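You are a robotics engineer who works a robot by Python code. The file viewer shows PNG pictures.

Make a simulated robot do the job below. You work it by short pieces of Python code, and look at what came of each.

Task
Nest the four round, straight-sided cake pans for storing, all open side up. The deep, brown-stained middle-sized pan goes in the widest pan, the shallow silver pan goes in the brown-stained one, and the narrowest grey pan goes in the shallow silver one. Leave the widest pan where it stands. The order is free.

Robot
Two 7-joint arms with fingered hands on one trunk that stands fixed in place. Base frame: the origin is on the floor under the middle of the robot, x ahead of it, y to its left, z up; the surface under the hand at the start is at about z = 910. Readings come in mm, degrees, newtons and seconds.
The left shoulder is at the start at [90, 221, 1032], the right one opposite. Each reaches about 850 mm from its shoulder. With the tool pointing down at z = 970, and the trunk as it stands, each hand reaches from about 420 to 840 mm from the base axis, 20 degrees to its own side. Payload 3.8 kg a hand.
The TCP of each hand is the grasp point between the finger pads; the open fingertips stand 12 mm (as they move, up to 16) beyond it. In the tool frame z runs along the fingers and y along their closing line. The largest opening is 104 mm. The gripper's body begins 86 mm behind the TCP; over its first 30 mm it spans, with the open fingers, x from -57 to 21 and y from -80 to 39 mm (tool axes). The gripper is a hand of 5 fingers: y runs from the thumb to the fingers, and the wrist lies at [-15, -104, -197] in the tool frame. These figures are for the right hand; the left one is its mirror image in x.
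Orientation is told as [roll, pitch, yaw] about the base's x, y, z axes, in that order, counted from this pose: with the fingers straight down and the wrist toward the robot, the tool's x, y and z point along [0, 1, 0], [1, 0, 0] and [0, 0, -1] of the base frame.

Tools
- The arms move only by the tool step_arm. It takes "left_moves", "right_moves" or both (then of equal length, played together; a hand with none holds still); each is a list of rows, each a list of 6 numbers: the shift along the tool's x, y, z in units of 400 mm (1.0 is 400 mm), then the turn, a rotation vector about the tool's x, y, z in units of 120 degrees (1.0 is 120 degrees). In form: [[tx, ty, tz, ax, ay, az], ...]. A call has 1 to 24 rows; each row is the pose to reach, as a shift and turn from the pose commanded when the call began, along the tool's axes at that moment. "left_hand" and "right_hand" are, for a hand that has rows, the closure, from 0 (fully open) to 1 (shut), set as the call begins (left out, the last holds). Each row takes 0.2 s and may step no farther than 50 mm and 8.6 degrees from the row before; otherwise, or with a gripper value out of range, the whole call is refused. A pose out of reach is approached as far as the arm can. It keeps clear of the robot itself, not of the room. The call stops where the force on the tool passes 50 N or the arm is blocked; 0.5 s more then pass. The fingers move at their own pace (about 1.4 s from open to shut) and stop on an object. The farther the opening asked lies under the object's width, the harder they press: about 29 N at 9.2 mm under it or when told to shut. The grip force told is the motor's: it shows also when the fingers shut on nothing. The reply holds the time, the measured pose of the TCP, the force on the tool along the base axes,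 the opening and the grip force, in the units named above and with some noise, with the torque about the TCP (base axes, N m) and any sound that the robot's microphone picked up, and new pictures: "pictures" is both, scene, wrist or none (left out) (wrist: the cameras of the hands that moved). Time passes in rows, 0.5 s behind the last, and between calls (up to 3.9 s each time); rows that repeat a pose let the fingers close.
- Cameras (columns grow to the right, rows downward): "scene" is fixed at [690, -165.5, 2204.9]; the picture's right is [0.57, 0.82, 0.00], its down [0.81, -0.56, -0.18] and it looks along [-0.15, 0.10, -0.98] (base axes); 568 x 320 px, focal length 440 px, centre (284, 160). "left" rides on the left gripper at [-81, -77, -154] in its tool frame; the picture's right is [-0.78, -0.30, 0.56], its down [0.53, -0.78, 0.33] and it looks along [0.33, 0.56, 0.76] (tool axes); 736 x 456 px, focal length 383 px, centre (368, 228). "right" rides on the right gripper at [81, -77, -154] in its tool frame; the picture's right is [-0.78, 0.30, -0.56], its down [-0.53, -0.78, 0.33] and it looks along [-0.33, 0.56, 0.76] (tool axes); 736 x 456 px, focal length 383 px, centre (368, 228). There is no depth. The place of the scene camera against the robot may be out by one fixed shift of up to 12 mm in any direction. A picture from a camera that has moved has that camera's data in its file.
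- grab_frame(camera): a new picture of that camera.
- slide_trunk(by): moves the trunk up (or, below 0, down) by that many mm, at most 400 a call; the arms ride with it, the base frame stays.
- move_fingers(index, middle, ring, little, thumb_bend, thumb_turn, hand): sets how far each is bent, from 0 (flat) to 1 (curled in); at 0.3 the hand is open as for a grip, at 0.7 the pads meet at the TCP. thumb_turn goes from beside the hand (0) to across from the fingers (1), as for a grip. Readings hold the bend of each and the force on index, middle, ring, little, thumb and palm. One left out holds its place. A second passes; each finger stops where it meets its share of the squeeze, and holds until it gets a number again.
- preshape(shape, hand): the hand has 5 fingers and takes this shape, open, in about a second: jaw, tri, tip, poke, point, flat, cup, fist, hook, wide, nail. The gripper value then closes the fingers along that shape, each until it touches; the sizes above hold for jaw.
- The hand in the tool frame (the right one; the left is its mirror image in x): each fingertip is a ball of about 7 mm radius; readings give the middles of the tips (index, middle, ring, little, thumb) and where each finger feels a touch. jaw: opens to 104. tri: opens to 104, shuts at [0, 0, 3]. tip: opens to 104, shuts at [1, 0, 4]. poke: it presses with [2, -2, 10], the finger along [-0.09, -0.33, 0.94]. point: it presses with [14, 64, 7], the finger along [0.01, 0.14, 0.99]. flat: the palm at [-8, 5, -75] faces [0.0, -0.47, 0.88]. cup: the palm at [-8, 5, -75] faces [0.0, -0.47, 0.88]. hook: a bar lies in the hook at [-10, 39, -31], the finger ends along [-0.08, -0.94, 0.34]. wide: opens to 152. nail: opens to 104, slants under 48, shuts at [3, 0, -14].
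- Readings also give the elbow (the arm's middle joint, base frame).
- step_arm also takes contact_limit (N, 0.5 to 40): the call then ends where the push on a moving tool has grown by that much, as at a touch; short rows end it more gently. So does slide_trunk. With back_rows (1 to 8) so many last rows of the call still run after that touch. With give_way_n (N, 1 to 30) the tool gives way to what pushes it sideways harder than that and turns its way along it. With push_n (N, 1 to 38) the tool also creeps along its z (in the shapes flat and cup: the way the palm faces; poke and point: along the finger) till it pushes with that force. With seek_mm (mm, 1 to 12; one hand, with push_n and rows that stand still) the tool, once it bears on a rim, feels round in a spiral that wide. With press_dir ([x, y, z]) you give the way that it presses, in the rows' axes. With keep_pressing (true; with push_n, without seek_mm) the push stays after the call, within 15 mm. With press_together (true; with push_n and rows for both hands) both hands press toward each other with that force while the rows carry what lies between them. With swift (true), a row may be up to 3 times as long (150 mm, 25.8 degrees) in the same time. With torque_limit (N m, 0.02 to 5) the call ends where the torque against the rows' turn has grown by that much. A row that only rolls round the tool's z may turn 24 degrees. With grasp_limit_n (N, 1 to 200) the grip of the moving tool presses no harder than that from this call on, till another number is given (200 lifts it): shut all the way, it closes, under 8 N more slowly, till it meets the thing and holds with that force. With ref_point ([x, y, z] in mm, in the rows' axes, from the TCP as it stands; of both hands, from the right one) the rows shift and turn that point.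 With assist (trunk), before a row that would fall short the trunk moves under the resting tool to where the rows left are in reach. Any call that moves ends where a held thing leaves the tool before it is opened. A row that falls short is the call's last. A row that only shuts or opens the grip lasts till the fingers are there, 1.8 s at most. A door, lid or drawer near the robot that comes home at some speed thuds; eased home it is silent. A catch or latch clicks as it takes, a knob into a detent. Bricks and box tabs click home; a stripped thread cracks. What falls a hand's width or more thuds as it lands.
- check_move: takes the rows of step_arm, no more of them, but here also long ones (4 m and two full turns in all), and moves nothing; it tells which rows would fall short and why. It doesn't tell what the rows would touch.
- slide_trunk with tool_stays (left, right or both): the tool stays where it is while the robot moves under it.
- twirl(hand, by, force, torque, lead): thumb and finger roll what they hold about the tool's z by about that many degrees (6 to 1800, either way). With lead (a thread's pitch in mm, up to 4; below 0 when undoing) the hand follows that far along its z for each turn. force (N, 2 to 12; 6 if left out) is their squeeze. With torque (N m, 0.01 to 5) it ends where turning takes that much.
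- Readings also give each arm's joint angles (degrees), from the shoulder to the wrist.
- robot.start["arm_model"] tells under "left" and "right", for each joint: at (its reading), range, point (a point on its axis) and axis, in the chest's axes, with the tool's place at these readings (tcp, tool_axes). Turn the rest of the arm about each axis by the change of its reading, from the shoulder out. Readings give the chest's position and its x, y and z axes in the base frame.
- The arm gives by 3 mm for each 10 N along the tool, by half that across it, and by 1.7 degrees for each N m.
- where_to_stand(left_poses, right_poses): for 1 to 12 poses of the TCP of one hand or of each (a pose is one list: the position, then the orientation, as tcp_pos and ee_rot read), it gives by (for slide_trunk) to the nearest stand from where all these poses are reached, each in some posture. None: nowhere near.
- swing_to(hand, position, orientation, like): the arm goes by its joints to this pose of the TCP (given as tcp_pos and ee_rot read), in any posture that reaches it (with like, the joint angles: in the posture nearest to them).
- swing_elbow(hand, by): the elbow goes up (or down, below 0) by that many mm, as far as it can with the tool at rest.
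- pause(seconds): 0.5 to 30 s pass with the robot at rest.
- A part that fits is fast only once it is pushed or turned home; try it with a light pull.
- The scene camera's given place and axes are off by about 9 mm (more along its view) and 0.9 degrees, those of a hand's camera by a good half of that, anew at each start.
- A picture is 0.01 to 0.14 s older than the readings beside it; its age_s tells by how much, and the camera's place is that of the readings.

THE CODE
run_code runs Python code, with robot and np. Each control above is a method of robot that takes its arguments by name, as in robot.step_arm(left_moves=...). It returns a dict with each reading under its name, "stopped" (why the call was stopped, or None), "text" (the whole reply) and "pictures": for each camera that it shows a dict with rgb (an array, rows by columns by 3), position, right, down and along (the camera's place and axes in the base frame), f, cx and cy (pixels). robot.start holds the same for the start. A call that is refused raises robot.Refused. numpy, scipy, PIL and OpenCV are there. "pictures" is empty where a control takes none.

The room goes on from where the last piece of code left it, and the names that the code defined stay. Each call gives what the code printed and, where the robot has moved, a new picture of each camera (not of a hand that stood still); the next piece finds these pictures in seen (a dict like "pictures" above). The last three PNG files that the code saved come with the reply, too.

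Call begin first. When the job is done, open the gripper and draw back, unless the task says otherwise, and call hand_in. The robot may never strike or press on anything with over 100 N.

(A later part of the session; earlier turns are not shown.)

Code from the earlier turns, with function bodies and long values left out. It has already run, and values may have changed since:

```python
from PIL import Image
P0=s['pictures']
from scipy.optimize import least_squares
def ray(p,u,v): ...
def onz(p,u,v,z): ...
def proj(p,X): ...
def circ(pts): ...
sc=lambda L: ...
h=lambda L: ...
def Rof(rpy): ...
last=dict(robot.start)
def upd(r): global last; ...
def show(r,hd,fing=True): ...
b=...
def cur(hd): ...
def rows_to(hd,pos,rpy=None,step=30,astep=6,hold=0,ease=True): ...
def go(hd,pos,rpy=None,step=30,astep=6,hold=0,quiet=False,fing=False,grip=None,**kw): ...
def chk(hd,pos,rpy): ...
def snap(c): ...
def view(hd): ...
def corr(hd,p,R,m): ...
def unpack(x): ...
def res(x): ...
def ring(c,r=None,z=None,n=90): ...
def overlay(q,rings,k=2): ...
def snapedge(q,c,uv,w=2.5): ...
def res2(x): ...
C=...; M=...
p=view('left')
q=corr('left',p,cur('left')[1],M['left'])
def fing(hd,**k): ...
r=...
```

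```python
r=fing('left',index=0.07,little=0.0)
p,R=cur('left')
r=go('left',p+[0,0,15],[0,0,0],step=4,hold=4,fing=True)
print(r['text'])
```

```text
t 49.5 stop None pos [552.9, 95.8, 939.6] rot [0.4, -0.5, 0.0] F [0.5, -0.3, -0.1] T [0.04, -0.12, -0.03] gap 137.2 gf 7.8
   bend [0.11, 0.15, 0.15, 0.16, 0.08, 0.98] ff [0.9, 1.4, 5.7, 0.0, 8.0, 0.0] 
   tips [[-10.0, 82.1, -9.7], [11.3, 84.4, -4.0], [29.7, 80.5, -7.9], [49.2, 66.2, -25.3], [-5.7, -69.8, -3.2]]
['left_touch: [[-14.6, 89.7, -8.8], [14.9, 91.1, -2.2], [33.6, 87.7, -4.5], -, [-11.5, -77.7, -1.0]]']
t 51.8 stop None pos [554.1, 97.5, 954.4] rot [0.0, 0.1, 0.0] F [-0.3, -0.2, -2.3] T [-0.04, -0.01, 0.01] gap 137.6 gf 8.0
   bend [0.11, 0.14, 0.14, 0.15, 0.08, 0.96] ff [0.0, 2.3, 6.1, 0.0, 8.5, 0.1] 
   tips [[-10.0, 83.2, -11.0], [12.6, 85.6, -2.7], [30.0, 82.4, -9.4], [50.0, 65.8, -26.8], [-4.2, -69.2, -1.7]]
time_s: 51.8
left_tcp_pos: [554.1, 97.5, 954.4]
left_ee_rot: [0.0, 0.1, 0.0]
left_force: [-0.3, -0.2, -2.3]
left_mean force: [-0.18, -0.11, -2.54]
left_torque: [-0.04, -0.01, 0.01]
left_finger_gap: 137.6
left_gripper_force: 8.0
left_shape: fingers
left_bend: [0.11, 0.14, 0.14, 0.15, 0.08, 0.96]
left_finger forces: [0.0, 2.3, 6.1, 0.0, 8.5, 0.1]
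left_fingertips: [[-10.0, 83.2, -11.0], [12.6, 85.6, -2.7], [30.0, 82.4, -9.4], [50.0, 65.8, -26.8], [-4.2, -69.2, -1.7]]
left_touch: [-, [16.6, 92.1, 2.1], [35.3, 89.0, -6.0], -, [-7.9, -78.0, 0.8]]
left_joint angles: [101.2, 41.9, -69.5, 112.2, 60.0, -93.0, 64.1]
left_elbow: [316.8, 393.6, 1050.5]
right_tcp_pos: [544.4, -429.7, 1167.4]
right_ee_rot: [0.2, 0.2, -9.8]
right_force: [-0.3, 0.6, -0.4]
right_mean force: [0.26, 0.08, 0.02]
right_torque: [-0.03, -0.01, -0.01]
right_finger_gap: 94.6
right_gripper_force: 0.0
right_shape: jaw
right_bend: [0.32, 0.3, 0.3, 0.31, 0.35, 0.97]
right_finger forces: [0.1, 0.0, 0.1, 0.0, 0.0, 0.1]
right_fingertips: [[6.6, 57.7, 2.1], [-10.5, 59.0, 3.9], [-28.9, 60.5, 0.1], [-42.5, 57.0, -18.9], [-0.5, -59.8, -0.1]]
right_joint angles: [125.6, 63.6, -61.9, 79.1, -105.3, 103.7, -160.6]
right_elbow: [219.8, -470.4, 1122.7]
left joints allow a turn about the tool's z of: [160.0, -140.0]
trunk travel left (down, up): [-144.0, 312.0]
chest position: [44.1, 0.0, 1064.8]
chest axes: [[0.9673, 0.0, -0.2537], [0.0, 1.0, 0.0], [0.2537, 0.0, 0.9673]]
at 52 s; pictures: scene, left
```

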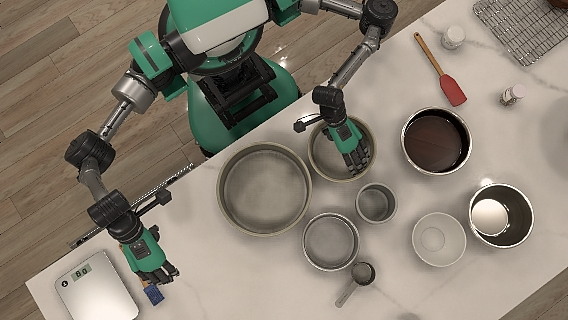

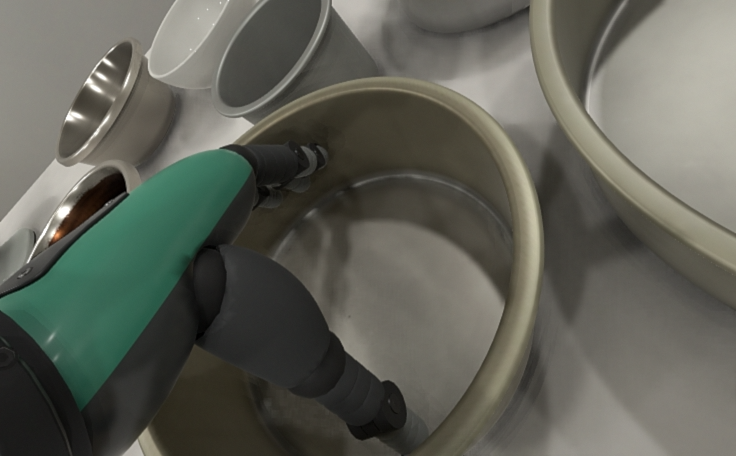

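```python
def ring3(c,nrm,r,n=90):
    nrm=nrm/np.linalg.norm(nrm); a=np.cross(nrm,[0,1,0]); a/=np.linalg.norm(a); b=np.cross(nrm,a)
    t=np.linspace(0,2*np.pi,n,endpoint=False)
    return c+r*(np.cos(t)[:,None]*a+np.sin(t)[:,None]*b)
def fit3(q,sets,x0):
    # sets: list of (pts, radius, depth below rim)
    def f(x):
        nrm=np.array([x[3],x[4],1.]); nrm/=np.linalg.norm(nrm); out=[]
        for L,r,dz in sets:
            c=x[:3]-nrm*dz
            for u,v in L:
                d=ray(q,u,v); X=q['position']+d*((c-q['position'])@nrm)/(d@nrm); out.append(np.linalg.norm(X-c)-r)
        return out
    s=least_squares(f,np.r_[x0,0,0],loss='soft_l1'); print('centre',np.round(s.x[:3],1),'tilt deg (normal toward x,y)',np.round(np.degrees(np.arctan(s.x[3:])),1),'rms',np.round(np.std(s.fun),2)); return s.x
def cam(hd):
    p=snap(hd); return corr(hd,p,cur(hd)[1],M[hd])
q=cam('left')
x=fit3(q,[([(250,125),(300,96),(385,76),(450,90),(505,140),(536,210),(544,265),(530,340),(495,410),(455,452),(143,440)],97.5,0),([(300,210),(345,183),(400,172),(455,185),(500,218)],87,70)],[562,103,1000])
overlay(q,[ring3(x[:3],np.r_[x[3:],1],97.5),ring(C['wide']),ring(C['grey'])]).save('a.png')
```

```text
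centre [564.4  92.8 997.7] tilt deg (normal toward x,y) [  1.2 -10.3] rms 0.78
at 54 s; pictures: a.png
```

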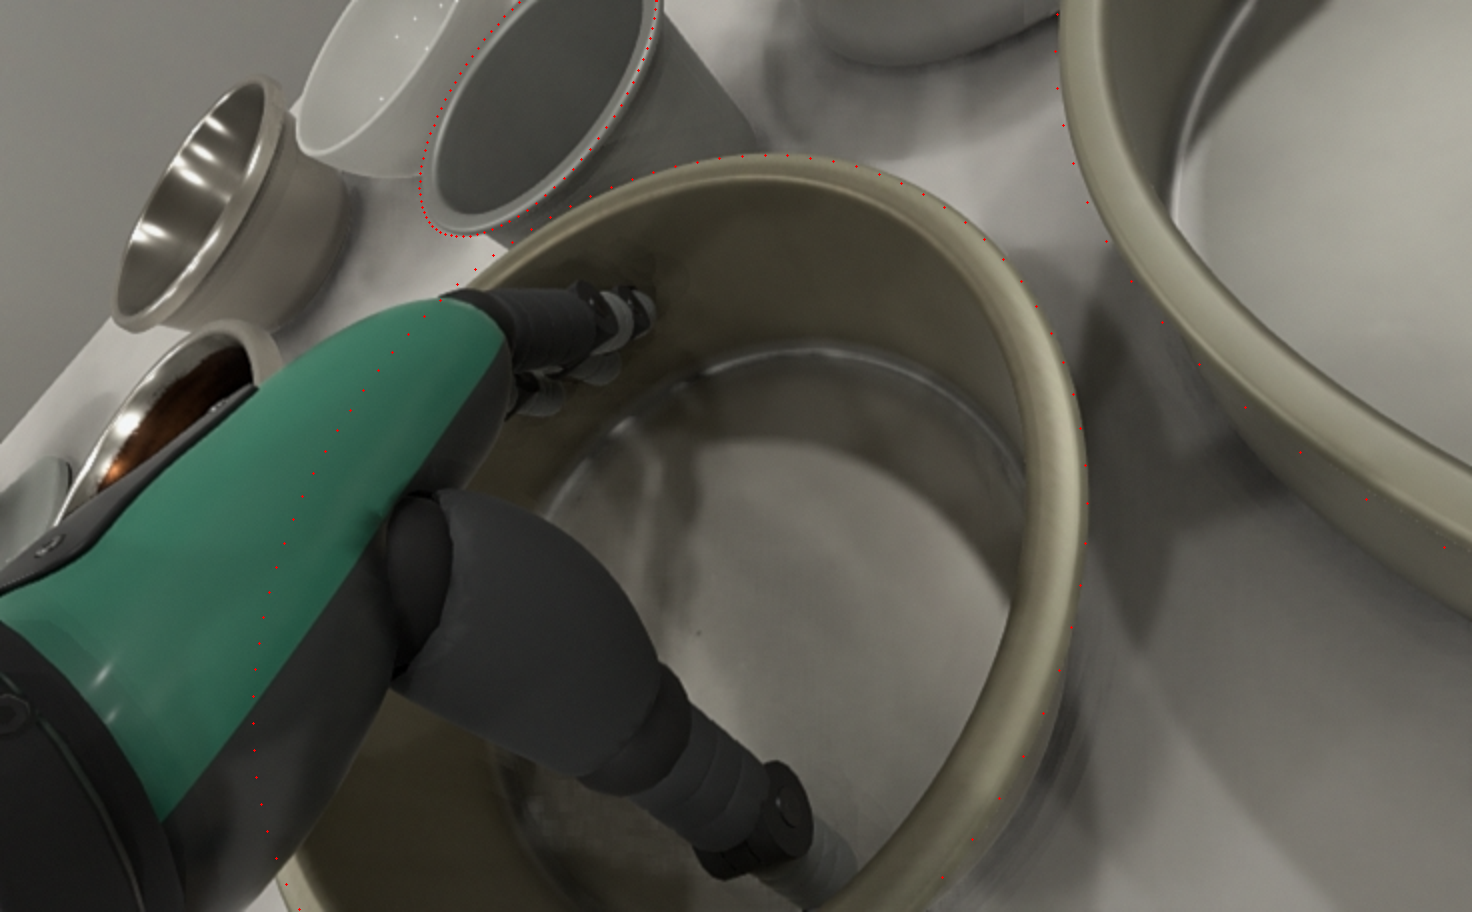

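```python
r=go('left',[553.5,96.5,940],[0,0,0],step=3,hold=2,fing=True,contact_limit=8)
r=fing('left',thumb_bend=0.24,index=0.2,middle=0.24,ring=0.22,little=0.25)
r=go('left',[554,98,958],[0,0,0],step=6,hold=2)
p=snap('left'); q=corr('left',p,cur('left')[1],M['left'])
overlay(q,[ring(c) for c in C.values()]).save('a.png')
```

```text
t 58.0 stop None pos [553.1, 95.5, 943.3] rot [0.1, 0.0, 0.0] F [-0.9, -0.5, -0.4] T [0.0, -0.14, 0.0] gap 137.1 gf 9.7
   bend [0.1, 0.14, 0.13, 0.13, 0.09, 0.95] ff [1.4, 2.8, 6.8, 0.0, 9.1, 0.1] 
   tips [[-10.0, 84.2, -10.6], [11.3, 86.2, -3.1], [31.2, 82.6, -10.5], [50.1, 68.5, -26.9], [-4.7, -68.1, -1.8]]
t 59.1 stop None pos [552.5, 95.6, 944.1] rot [0.1, 0.3, -0.1] F [0.1, 0.6, -0.6] T [-0.02, -0.01, -0.02] gap 124.2 gf 0.1
   bend [0.2, 0.21, 0.21, 0.27, 0.25, 0.95] ff [0.0, 0.1, 0.0, 0.0, 0.1, 0.1] 
   tips [[-8.1, 72.1, -3.8], [11.2, 73.6, 1.8], [28.7, 72.5, -5.3], [44.1, 59.0, -19.6], [-3.6, -66.6, -0.9]]
[]
t 61.4 stop None pos [555.0, 97.0, 955.4] rot [-0.1, -0.1, 0.0] F [-0.4, 0.9, 0.7] T [0.02, 0.04, -0.03] gap 124.3 gf 0.2
at 62 s; pictures: scene, left, a.png
```

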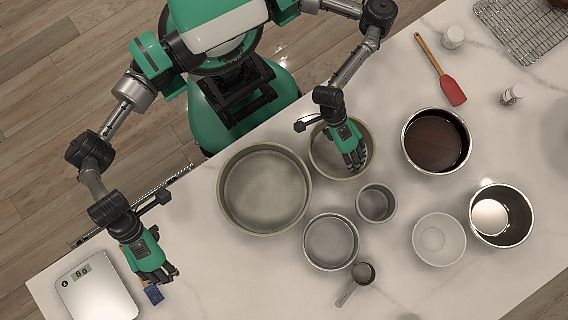

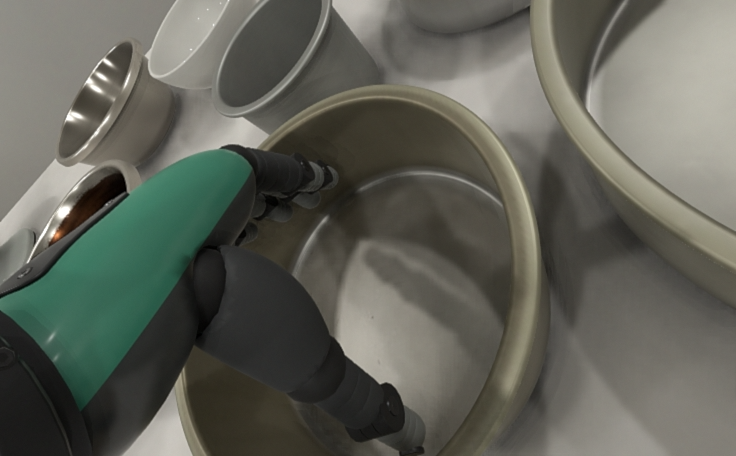

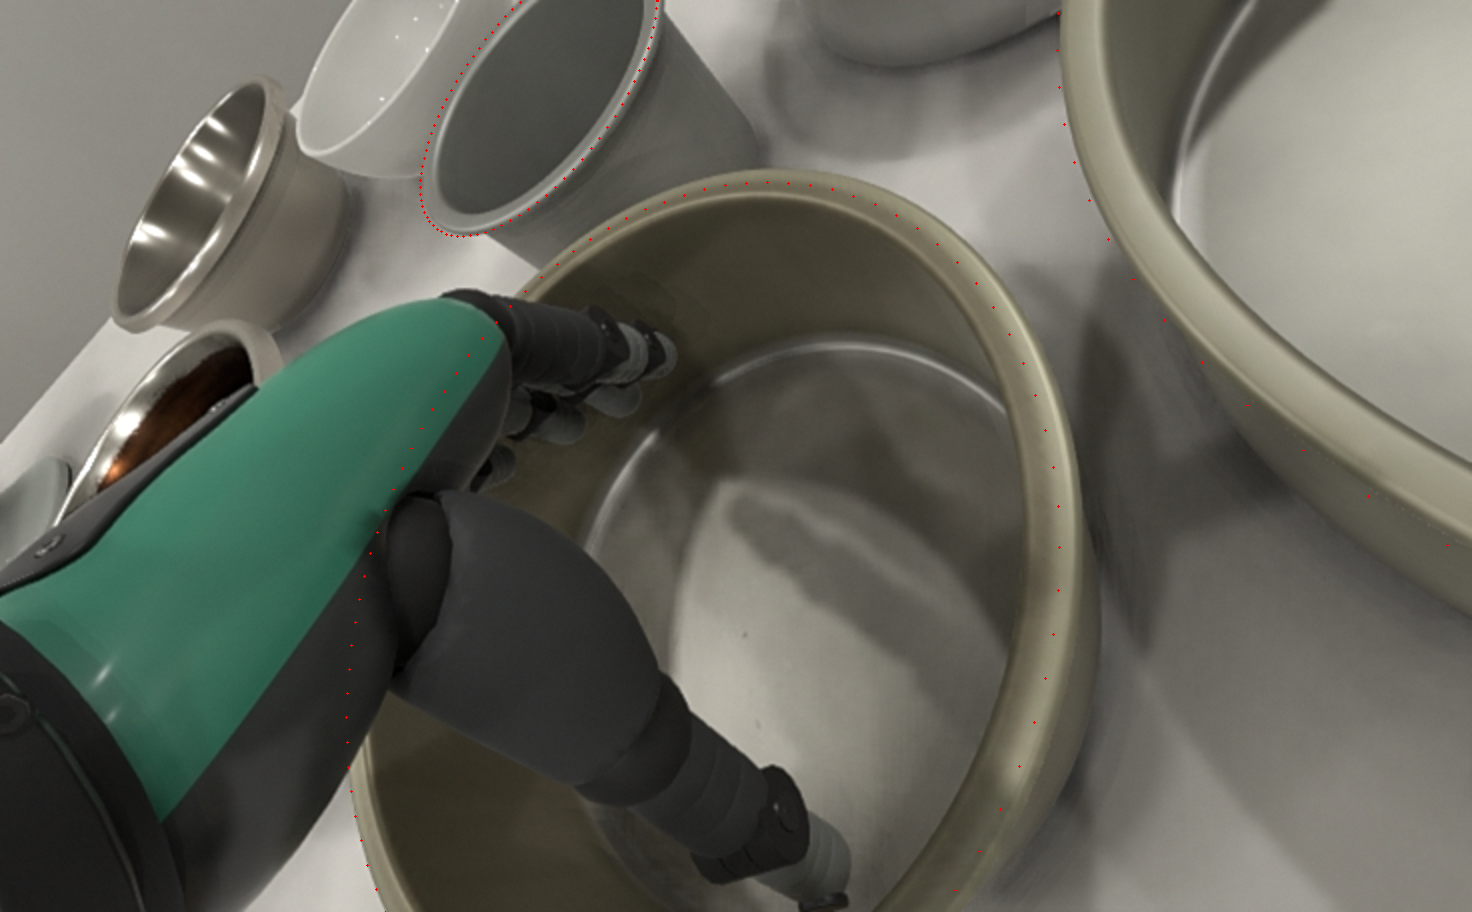

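```python
r=go('left',[555,97,959],[0,0,0],step=6,hold=1)
r=fing('left',index=0.09,ring=0.14,middle=0.2)
r=fing('left',index=0.03,ring=0.11,thumb_bend=0.03)
```

```text
t 64.5 stop None pos [554.9, 96.0, 959.0] rot [-0.2, -0.1, 0.0] F [-0.6, 0.1, -0.4] T [0.0, -0.03, 0.01] gap 124.3 gf 0.1
t 66.0 stop None pos [554.7, 95.9, 959.0] rot [-0.2, -0.1, 0.0] F [-0.1, 0.3, 0.3] T [0.03, -0.02, 0.06] gap 132.6 gf 0.3
   bend [0.13, 0.2, 0.11, 0.26, 0.2, 0.96] ff [0.0, 0.0, 0.7, 0.0, 0.2, 0.0] 
   tips [[-8.5, 79.3, -8.3], [11.3, 75.7, -0.6], [30.5, 83.6, -10.7], [44.1, 60.2, -21.7], [-3.6, -66.6, -0.9]]
['left_touch: [-, -, [34.8, 90.7, -8.3], -, -]']
t 67.2 stop None pos [554.8, 95.9, 958.5] rot [-0.2, -0.2, 0.0] F [-0.8, -0.8, 0.0] T [0.05, -0.1, 0.0] gap 137.7 gf 9.6
   bend [0.11, 0.2, 0.14, 0.26, 0.09, 0.99] ff [2.0, 0.1, 8.0, 0.0, 9.4, 0.0] 
   tips [[-9.9, 82.4, -10.6], [11.3, 75.7, -0.6], [30.0, 82.3, -10.1], [44.1, 60.2, -21.7], [-3.0, -69.6, -3.3]]
['left_touch: [[-13.7, 89.8, -8.9], -, [34.3, 88.0, -6.2], -, [-7.1, -78.9, 0.0]]']
at 67 s; pictures: scene, left
```

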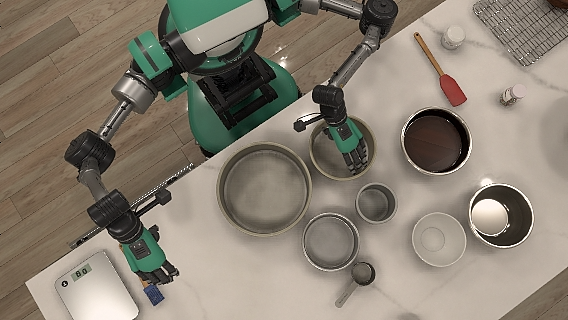

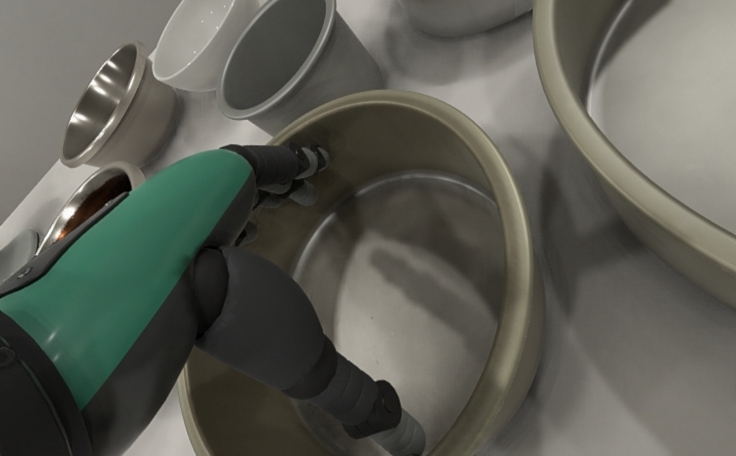

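```python
r=fing('left',index=0.0,ring=0.145,thumb_bend=0.0)
r=upd(robot.pause(seconds=0.5)); show(r,'left')
a=snap('left')['rgb']
p,R=cur('left')
r=go('left',p+[0,0,16],[0,0,0],step=4,hold=4,fing=True); print(r['left_mean force'])
b=snap('left')['rgb']
Image.fromarray(np.hstack([a,b])).save('a.png')
```

```text
t 70.7 stop None pos [554.9, 95.7, 958.9] rot [-0.2, -0.1, 0.0] F [-0.8, -0.1, -0.5] T [0.02, 0.03, -0.02] gap 140.2 gf 2.3
   bend [0.08, 0.2, 0.13, 0.26, 0.13, 0.98] ff [2.4, 0.1, 0.2, 0.1, 2.1, 0.0] 
   tips [[-8.9, 87.3, -14.1], [11.3, 75.7, -0.6], [30.2, 82.3, -12.1], [44.1, 60.2, -21.7], [-7.0, -67.9, -2.2]]
['left_touch: [[-13.3, 94.7, -13.1], -, [34.8, 89.4, -8.4], -, [-12.4, -76.0, 3.2]]']
t 71.4 stop None pos [554.8, 96.1, 958.8] rot [-0.1, 0.0, 0.0] F [-1.1, 0.0, -0.7] T [0.0, 0.0, 0.01] gap 142.9 gf 1.8
   bend [0.0, 0.2, 0.14, 0.26, 0.33, 0.98] ff [1.9, 0.0, 0.1, 0.0, 1.3, 0.1] 
   tips [[-10.3, 97.9, -26.1], [11.3, 75.7, -0.6], [30.1, 80.5, -10.1], [44.1, 60.2, -21.7], [-12.3, -58.4, 0.7]]
t 72.9 stop stopped in row 4 (left hand): the held thing left the tool; the commanded pose is now the measured one pos [556.6, 97.4, 963.9] rot [-0.4, -0.9, 0.1] F [2.9, 0.2, 4.5] T [-0.01, -0.43, 0.05] gap 155.3 gf 7.6
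   bend [0.0, 0.2, 0.16, 0.26, 0.07, 0.9] ff [4.0, 0.1, 3.0, 0.0, 7.9, 0.0] 
   tips [[-9.9, 97.0, -26.0], [11.3, 75.7, -0.6], [29.2, 78.1, -7.8], [44.1, 60.2, -21.7], [-11.9, -71.0, -3.4]]
Traceback (most recent call last):
  File "code16", line 5, in <module>
    r=go('left',p+[0,0,16],[0,0,0],step=4,hold=4,fing=True); print(r['left_mean force'])
                                                                   ~^^^^^^^^^^^^^^^^^^^
KeyError: 'left_mean force'
at 73 s; pictures: scene, left
```

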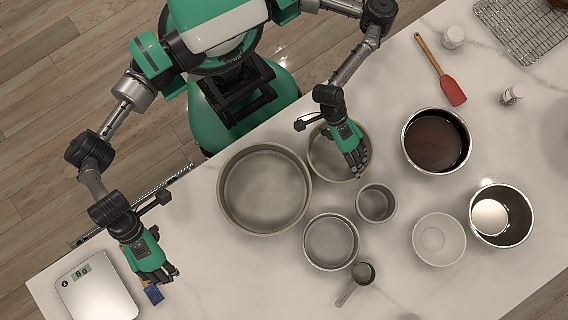

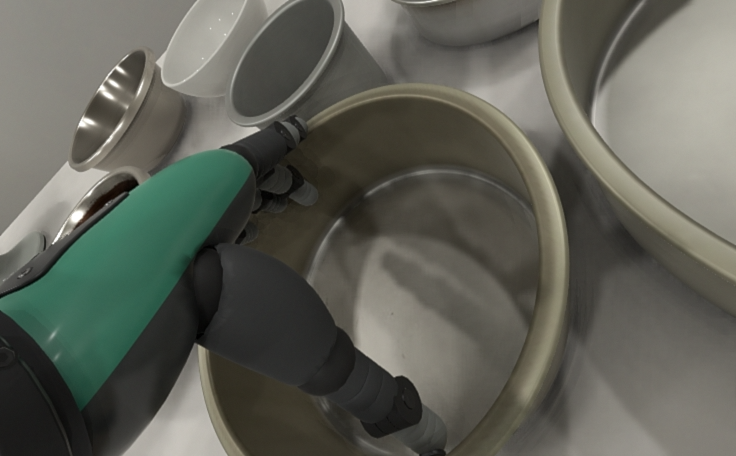

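```python
r=fing('left',thumb_bend=0.3,ring=0.26)
p,R=cur('left')
r=go('left',p+[0,0,20],[0,0,0],step=5,hold=1,fing=True)
r=go('left',[555,97,1040],[0,0,0],step=15,hold=1,fing=True)
r=upd(robot.preshape(shape='wide',hand='left')); show(r,'left')
for g in (0.1,0.2,0.3,0.4):
    r=upd(robot.step_arm(left_moves=[[0]*6]*3,left_hand=g)); print(g); show(r,'left')
q=cam('left'); overlay(q,[ring(c) for c in C.values()]).save('a.png')
```

```text
t 76.3 stop None pos [555.7, 95.5, 965.4] rot [-0.5, -1.3, 0.1] F [0.9, 0.7, 5.6] T [-0.05, -0.5, 0.04] gap 149.6 gf 3.3
   bend [0.0, 0.2, 0.24, 0.26, 0.2, 0.93] ff [5.6, 0.0, 0.0, 0.0, 0.0, 0.0] 
   tips [[-11.1, 96.6, -22.7], [11.3, 75.7, -0.6], [28.7, 67.5, -3.2], [44.1, 60.2, -21.7], [-9.0, -67.3, 0.0]]
['left_touch: [[-10.3, 94.3, -19.1], -, -, -, -]']
t 78.7 stop None pos [555.6, 96.5, 982.7] rot [0.4, 1.1, -0.2] F [0.4, -0.3, 0.1] T [0.03, 0.04, -0.01] gap 152.5 gf 0.0
   bend [0.0, 0.2, 0.24, 0.26, 0.2, 0.93] ff [0.0, 0.0, 0.0, 0.0, 0.1, 0.1] 
   tips [[-12.2, 97.6, -25.7], [11.3, 75.7, -0.6], [28.7, 67.5, -3.2], [44.1, 60.2, -21.7], [-9.0, -67.3, 0.0]]
t 80.4 stop None pos [554.2, 98.7, 1038.3] rot [-0.1, 0.2, -0.1] F [-0.5, -0.3, 0.8] T [-0.01, -0.01, 0.01] gap 150.3 gf 0.0
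   bend [0.0, 0.2, 0.24, 0.26, 0.2, 0.93] ff [0.0, 0.0, 0.0, 0.0, 0.0, 0.0] 
   tips [[-12.5, 96.3, -25.2], [11.3, 75.7, -0.6], [28.7, 67.5, -3.2], [44.1, 60.2, -21.7], [-9.0, -67.3, 0.0]]
t 81.5 stop None pos [554.1, 98.6, 1038.0] rot [-0.1, 0.2, -0.1] F [-0.2, 0.1, 0.2] T [0.01, 0.0, 0.01] gap 149.6 gf 0.0
   bend [0.14, 0.16, 0.14, 0.05, 0.0, 1.0] ff [0.0, 0.0, 0.0, 0.0, 0.0, 0.1] 
   tips [[-6.6, 83.1, -14.9], [11.1, 82.4, -12.5], [26.6, 82.5, -15.4], [44.9, 73.8, -33.5], [-0.1, -82.9, -14.0]]
0.1
t 83.4 stop None pos [554.1, 98.6, 1038.0] rot [-0.1, 0.2, -0.1] F [0.5, -0.3, -0.3] T [-0.04, -0.01, -0.03] gap 136.0 gf 0.1
   bend [0.21, 0.21, 0.19, 0.09, 0.0, 1.0] ff [0.2, 0.0, 0.1, 0.0, 0.1, 0.0] 
   tips [[-6.1, 73.9, -7.3], [11.0, 75.8, -7.2], [27.3, 75.8, -11.4], [44.1, 72.6, -30.5], [-0.1, -75.1, -6.7]]
0.2
t 85.2 stop None pos [554.1, 98.6, 1038.0] rot [-0.1, 0.2, -0.1] F [0.9, 0.5, -0.4] T [-0.03, -0.02, -0.03] gap 122.4 gf 0.1
   bend [0.26, 0.25, 0.24, 0.18, 0.0, 0.98] ff [0.0, 0.1, 0.0, 0.1, 0.1, 0.0] 
   tips [[-6.5, 66.3, -2.0], [11.1, 68.0, -0.7], [27.8, 68.3, -4.9], [43.7, 66.2, -25.3], [-0.2, -67.7, -3.4]]
0.3
t 86.8 stop None pos [554.1, 98.7, 1038.0] rot [-0.1, 0.2, -0.1] F [-0.3, -0.2, -1.1] T [-0.01, 0.0, 0.04] gap 103.8 gf 0.0
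   bend [0.32, 0.3, 0.29, 0.29, 0.3, 0.97] ff [0.0, 0.1, 0.1, 0.1, 0.0, 0.1] 
   tips [[-5.6, 55.0, 3.8], [11.1, 59.8, 4.0], [28.2, 60.9, 0.3], [42.8, 59.0, -20.1], [-0.3, -60.6, 0.8]]
0.4
t 88.3 stop None pos [554.1, 98.6, 1038.0] rot [-0.1, 0.2, -0.1] F [0.3, -0.3, 0.7] T [0.0, -0.01, 0.0] gap 92.7 gf 0.1
   bend [0.34, 0.35, 0.35, 0.35, 0.34, 0.98] ff [0.0, 0.1, 0.0, 0.1, 0.0, 0.1] 
   tips [[-5.9, 52.5, 4.0], [10.6, 53.3, 4.2], [28.5, 52.5, 0.0], [42.9, 52.9, -17.2], [-0.2, -53.0, 3.7]]
at 89 s; pictures: scene, left, a.png
```

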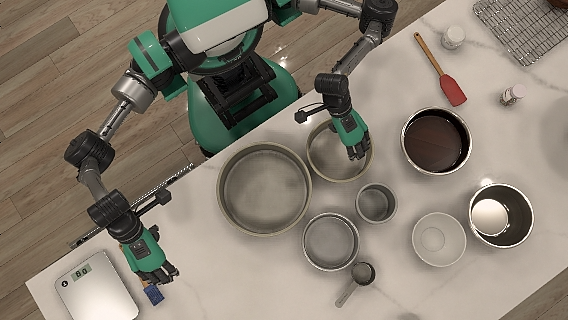

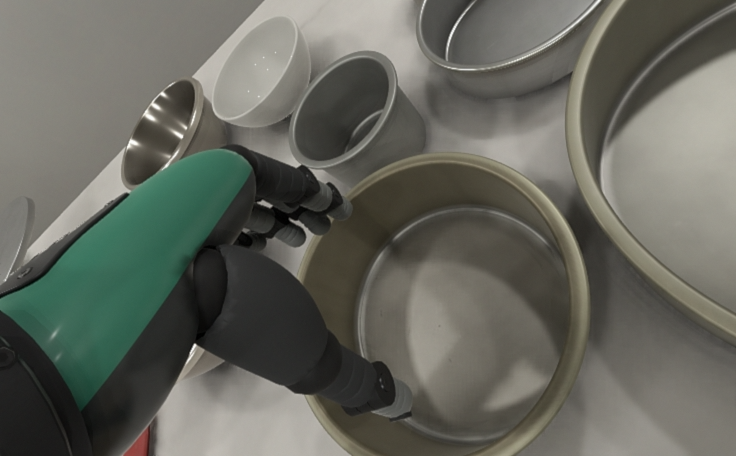

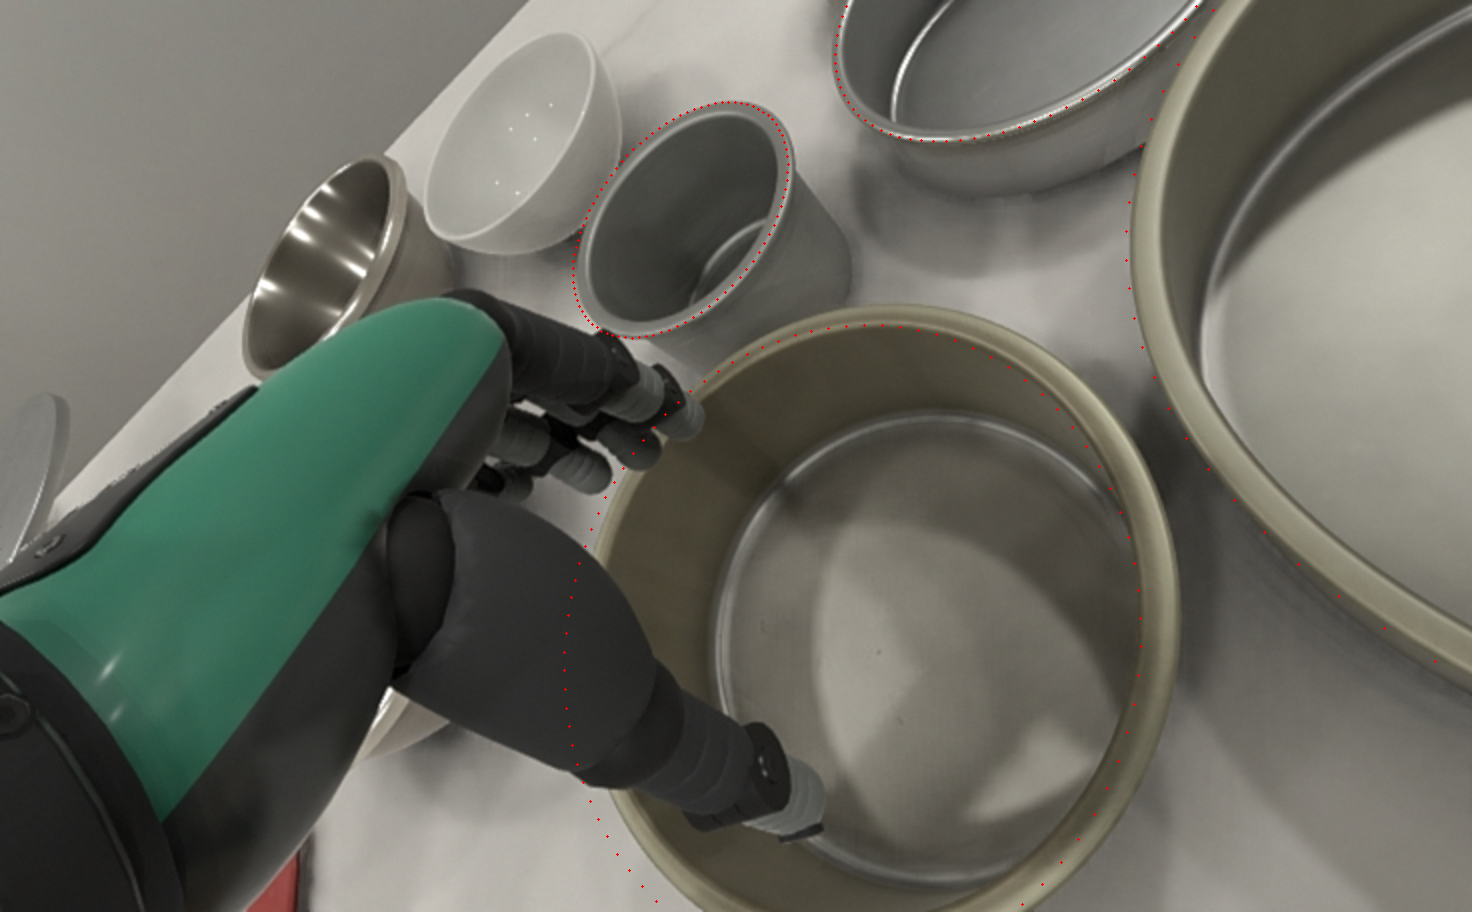

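```python
print(circ([onz(q,u,v,985) for u,v in h([(890,304),(760,345),(1040,347),(1150,480),(1181,630),(1150,790),(1070,890),(598,545),(640,840)])]))
cb=circ([onz(q,u,v,985) for u,v in h([(890,304),(760,345),(1040,347),(1150,480),(1181,630),(1150,790),(1070,890),(598,545),(640,840)])])
go('left',[cb[0]-2,cb[1]-6,1005],[0,0,0],step=15,hold=1,grip=0.27)
go('left',[cb[0]-2,cb[1]-6,948],[0,0,0],step=10,hold=1,contact_limit=5,fing=True)
def grip(hd,g,n=3,**kw):
    r=upd(robot.step_arm(**{hd+'_moves':[[0]*6]*n,hd+'_hand':g},**kw)); print('grip',g); show(r,hd); print([l for l in r['text'].split('\n') if ('touch' in l or 'sound' in l) ]); return r
for g in (0.15,0.1,0.05):
    r=grip('left',g)
    if r['left_finger forces'][4]>8: break
```

```text
(np.float64(559.1258592359318), np.float64(91.63983328685708), np.float64(97.96687209376559), np.float64(0.8087164007710248))
t 92.1 stop None pos [558.4, 85.5, 1005.6] rot [0.3, 0.0, -0.1] F [0.5, 0.4, -0.4] T [-0.02, 0.0, 0.01] gap 112.1 gf 0.0
t 95.1 stop None pos [558.4, 84.8, 949.0] rot [-0.2, -0.1, 0.1] F [-0.2, -0.4, -0.3] T [0.01, 0.01, 0.01] gap 112.1 gf 0.0
   bend [0.29, 0.28, 0.28, 0.26, 0.38, 0.97] ff [0.0, 0.0, 0.0, 0.1, 0.0, 0.0] 
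   tips [[-6.2, 62.3, 1.3], [11.3, 63.6, 2.2], [28.3, 62.8, -1.9], [43.0, 61.9, -22.1], [-1.0, -63.4, -0.1]]
grip 0.15
t 96.4 stop None pos [558.2, 84.8, 949.1] rot [-0.2, -0.1, 0.1] F [-0.5, -0.1, 0.0] T [-0.04, 0.01, -0.05] gap 129.2 gf 0.2
   bend [0.23, 0.23, 0.22, 0.18, 0.0, 1.0] ff [0.0, 0.0, 0.1, 0.0, 0.0, 0.1] 
   tips [[-5.6, 71.4, -4.7], [10.9, 71.8, -3.7], [27.8, 72.0, -8.4], [42.4, 65.8, -25.1], [-1.1, -72.0, -5.0]]
[]
grip 0.1
t 98.0 stop None pos [558.1, 84.9, 949.1] rot [-0.2, -0.2, 0.0] F [-0.3, 1.1, -0.2] T [0.01, 0.03, 0.0] gap 138.0 gf 0.1
   bend [0.22, 0.22, 0.19, 0.11, 0.0, 1.0] ff [0.1, 0.1, 0.1, 0.0, 0.0, 0.1] 
   tips [[-5.6, 73.0, -6.5], [11.1, 73.8, -6.0], [28.4, 75.8, -10.1], [44.4, 69.7, -28.7], [-0.7, -73.7, -6.7]]
[]
grip 0.05
t 99.5 stop None pos [557.9, 85.3, 948.6] rot [-0.2, -0.2, 0.1] F [0.3, 0.5, -0.5] T [-0.01, 0.0, -0.05] gap 144.4 gf 7.7
   bend [0.2, 0.2, 0.16, 0.05, 0.03, 1.0] ff [0.0, 0.0, 0.3, 1.2, 1.2, 0.1] 
   tips [[-6.4, 75.2, -9.9], [11.5, 77.1, -8.8], [27.0, 79.5, -14.2], [43.4, 73.9, -33.3], [1.8, -73.3, -6.5]]
['left_touch: [-, -, [31.5, 86.8, -16.0], [49.2, 80.5, -33.2], [-3.4, -82.5, -5.6]]']
at 100 s; pictures: scene, left
```

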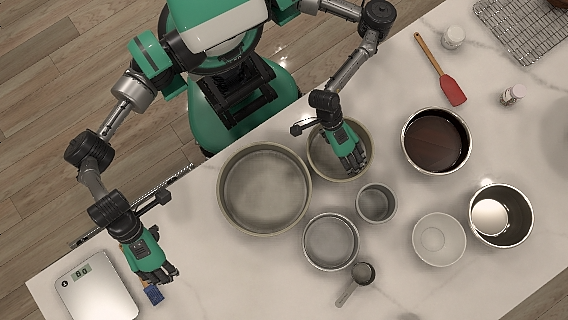

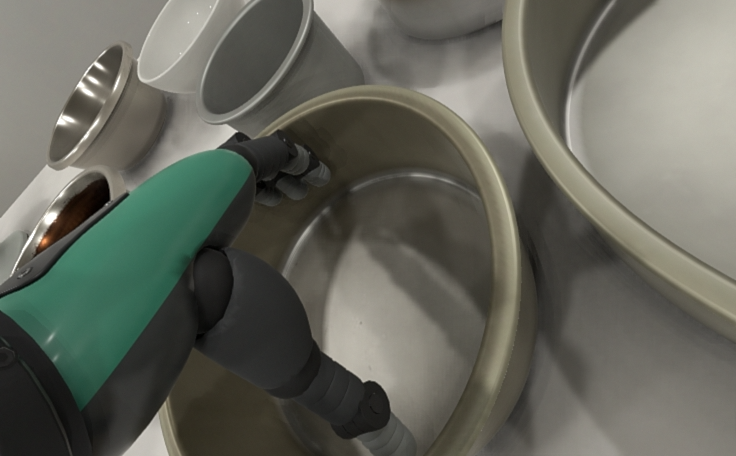

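```python
r=grip('left',0.0,5)
r=upd(robot.pause(seconds=1)); show(r,'left')
```

```text
grip 0.0
t 103.4 stop None pos [556.4, 85.4, 947.8] rot [-0.1, 0.2, 0.2] F [-0.3, 0.3, -0.3] T [0.11, 0.12, 0.04] gap 149.8 gf 0.1
   bend [0.13, 0.16, 0.13, 0.0, 0.13, 1.0] ff [0.2, 19.9, 8.0, 14.2, 39.3, 0.0] 
   tips [[-5.5, 83.8, -14.5], [11.9, 83.0, -12.7], [26.9, 83.3, -16.3], [44.8, 77.4, -36.9], [-1.5, -70.1, -6.1]]
['left_touch: [-, [11.7, 92.6, -30.2], [30.6, 89.9, -19.7], [48.6, 83.8, -36.0], [-3.8, -78.6, -6.0]]']
t 104.6 stop None pos [556.8, 85.4, 947.5] rot [-0.2, 0.1, 0.1] F [1.5, 1.1, -1.6] T [0.08, 0.09, -0.06] gap 149.5 gf 0.2
   bend [0.14, 0.16, 0.13, 0.01, 0.13, 1.0] ff [0.0, 21.3, 11.2, 10.1, 39.7, 0.0] 
   tips [[-5.7, 82.8, -13.9], [10.7, 82.8, -13.7], [26.9, 83.3, -16.3], [45.0, 77.5, -38.0], [-2.2, -69.4, -6.2]]
at 105 s; pictures: scene, left
```

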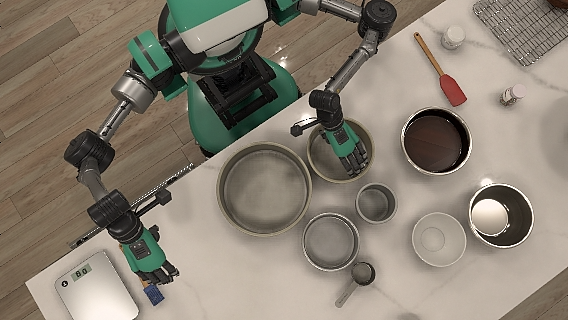

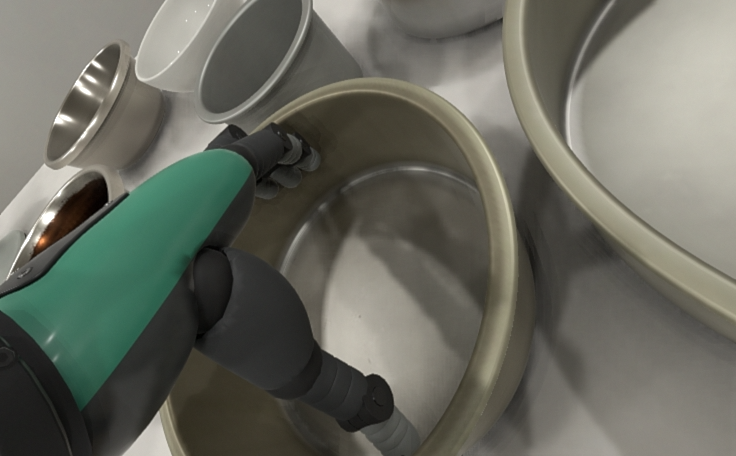

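```python
a=snap('left')['rgb']
p,R=cur('left')
r=go('left',p+[0,0,22],[0,0,0],step=4,hold=4,fing=True); print(r.get('left_mean force'))
b=snap('left')['rgb']
Image.fromarray(np.hstack([a,b])).save('a.png')
```

```text
t 110.0 stop None pos [555.0, 83.4, 969.1] rot [-0.4, 0.1, 0.3] F [-0.6, -0.3, -3.2] T [0.01, 0.03, -0.02] gap 150.3 gf 0.0
   bend [0.14, 0.16, 0.13, 0.0, 0.13, 1.0] ff [0.0, 20.7, 13.8, 8.9, 40.2, 0.1] 
   tips [[-5.7, 82.8, -13.9], [10.7, 82.8, -13.7], [26.7, 84.8, -16.5], [44.8, 76.6, -37.4], [0.2, -69.9, -6.6]]
[0.17, 0.07, -2.84]
at 110 s; pictures: scene, left, a.png
```

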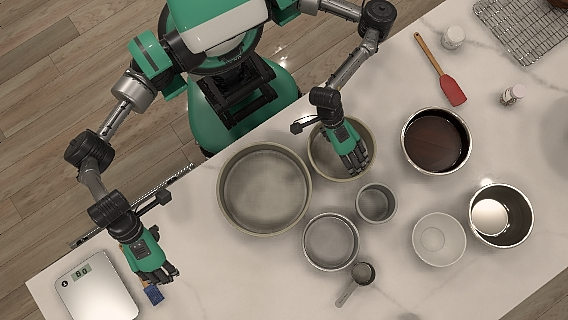

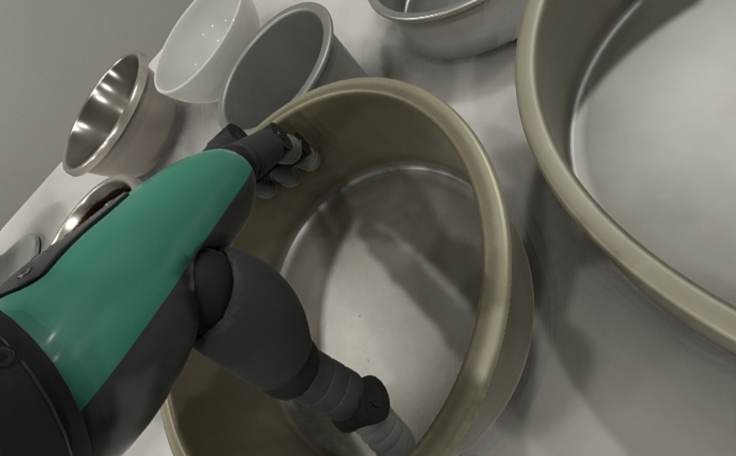

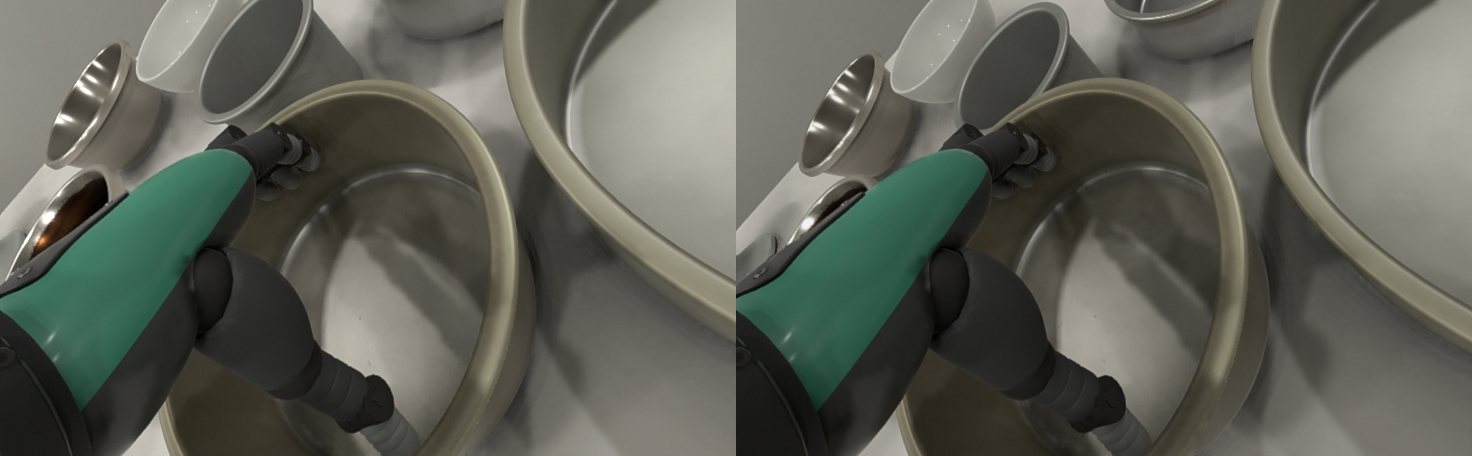

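```python
r=go('left',[557,88,1062],[0,0,0],step=12,hold=1,fing=True)
assert not r['stopped'] and r['left_finger forces'][4]>15
r=go('left',[522,-157,1062],[0,0,0],step=15,hold=3,fing=True)
print(last['left_elbow'],last['right_tcp_pos'])
q=cam('left')
pts=[(250,131),(300,96),(365,77),(420,88),(470,125),(500,185),(513,260),(503,335),(480,400),(455,445),(166,425)]
x=fit3(q,[(pts,97.5,0)],cur('left')[0]+[7,8,38])
overlay(q,[ring3(x[:3],np.r_[x[3:],1],97.5),ring(C['wide'])]).save('a.png')
```

```text
t 115.1 stop None pos [557.9, 88.4, 1060.8] rot [0.4, -0.5, -0.3] F [0.7, -0.7, -3.2] T [-0.05, 0.01, 0.05] gap 150.3 gf 0.1
   bend [0.14, 0.16, 0.13, 0.0, 0.12, 1.0] ff [0.0, 21.7, 20.4, 0.0, 42.6, 0.1] 
   tips [[-5.7, 82.8, -13.9], [10.7, 82.8, -13.7], [27.8, 83.2, -15.5], [46.3, 78.1, -38.1], [-0.1, -72.2, -6.2]]
t 120.2 stop None pos [522.2, -156.9, 1065.6] rot [-0.1, 0.0, 0.4] F [-0.5, -0.5, -1.9] T [-0.02, 0.02, -0.01] gap 150.1 gf 0.0
   bend [0.14, 0.16, 0.13, 0.0, 0.12, 1.0] ff [0.0, 20.1, 19.5, 0.1, 40.7, 0.1] 
   tips [[-5.7, 82.8, -13.9], [10.7, 82.8, -13.7], [28.0, 83.3, -16.6], [46.3, 78.1, -38.1], [-0.1, -72.2, -6.2]]
[343.9, 167.7, 1175.7] [544.5, -429.8, 1167.6]
centre [ 530.  -149.8 1103.3] tilt deg (normal toward x,y) [-1.2  0.2] rms 0.24
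at 121 s; pictures: scene, left, a.png
```

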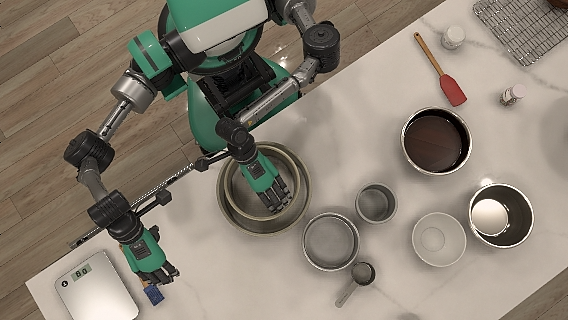

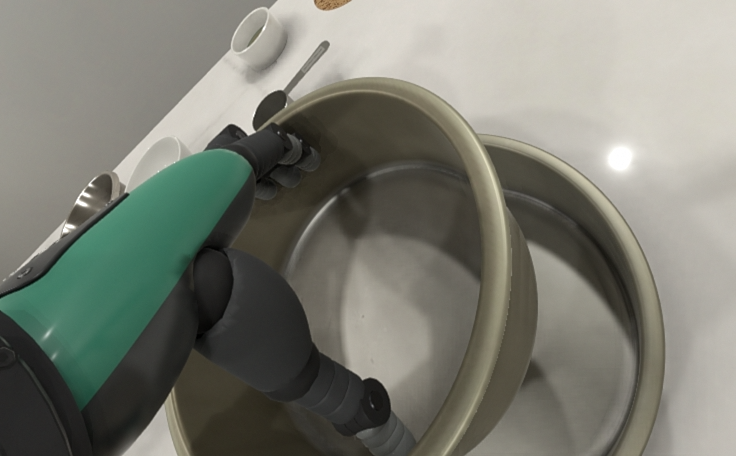

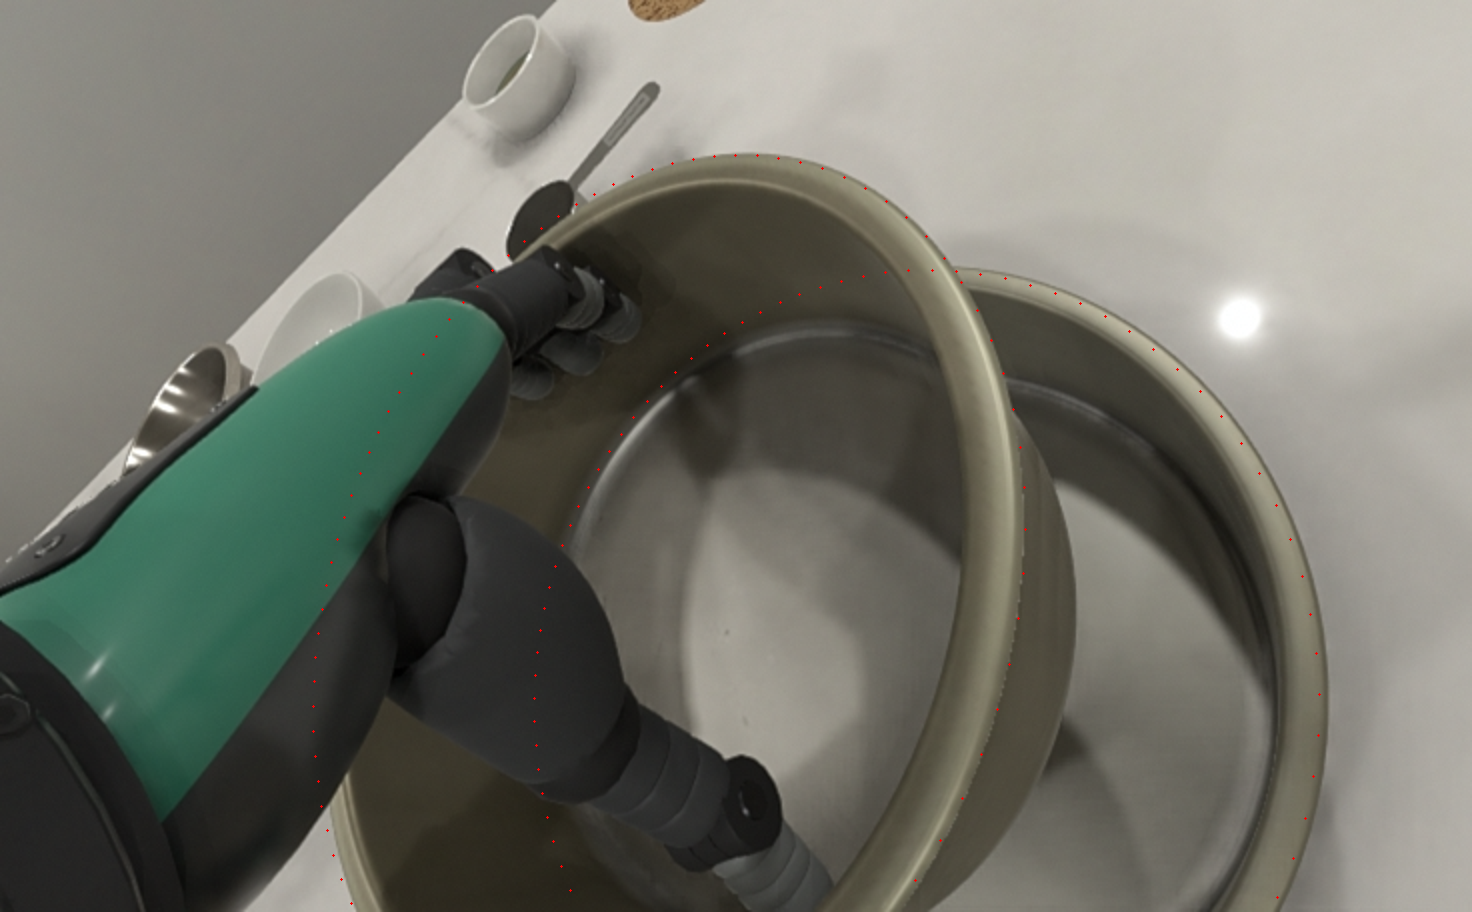

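```python
r=go('left',[521.5,-157,975],[0,0,0],step=10,hold=1,fing=True)
assert not r['stopped']
r=go('left',[521.5,-157,942],[0,0,0],step=3,hold=0,fing=True,contact_limit=4)
r=upd(robot.pause(seconds=0.6)); show(r,'left'); print(r['text'][:400])
```

```text
t 125.5 stop None pos [523.3, -157.3, 971.5] rot [0.0, 0.4, -0.2] F [0.6, 0.4, -3.5] T [0.0, 0.01, 0.03] gap 149.5 gf 0.1
   bend [0.14, 0.16, 0.13, 0.0, 0.12, 1.0] ff [0.1, 16.6, 17.3, 0.0, 35.5, 0.0] 
   tips [[-5.7, 82.8, -13.9], [11.7, 82.7, -12.7], [26.8, 84.1, -16.6], [46.3, 78.1, -38.1], [-0.1, -72.2, -6.2]]
t 128.4 stop stopped in row 11 (left hand): the force on the tool changed by as much as was asked; the commanded pose now lies on the row's line, as far along as the tool got pos [521.1, -158.0, 953.1] rot [0.2, -0.8, -0.2] F [0.4, 0.0, 0.4] T [0.1, -0.26, -0.03] gap 149.8 gf 0.1
   bend [0.14, 0.16, 0.12, 0.0, 0.12, 1.0] ff [0.0, 15.1, 21.5, 0.1, 37.1, 0.0] 
   tips [[-5.7, 82.8, -13.9], [11.7, 82.7, -12.7], [26.8, 84.1, -16.6], [46.3, 78.1, -38.1], [2.1, -72.7, -7.1]]
t 129.2 stop None pos [521.3, -158.3, 953.5] rot [0.0, -0.7, -0.3] F [-1.0, 0.5, 1.0] T [-0.05, -0.37, 0.01] gap 149.7 gf 0.1
   bend [0.14, 0.15, 0.13, 0.0, 0.12, 1.0] ff [0.1, 20.7, 16.2, 0.0, 36.7, 0.0] 
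   tips [[-5.7, 82.8, -13.9], [12.7, 84.1, -13.5], [26.8, 84.1, -16.6], [46.3, 78.1, -38.1], [2.1, -72.7, -7.1]]
time_s: 129.2
left_tcp_pos: [521.3, -158.3, 953.5]
left_ee_rot: [0.0, -0.7, -0.3]
left_force: [-1.0, 0.5, 1.0]
left_mean force: [-0.15, -0.05, 1.29]
left_torque: [-0.05, -0.37, 0.01]
left_finger_gap: 149.7
left_gripper_force: 0.1
left_shape: wide
left_bend: [0.14, 0.15, 0.13, 0.0, 0.12, 1.0]
left_finger forces: [0.1, 20.7, 16.2, 0.0, 36.7, 0.0]
left_fingertips: [[-5.7, 82.8, -13.9], [12.7, 84.1, -
at 129 s; pictures: scene, left
```

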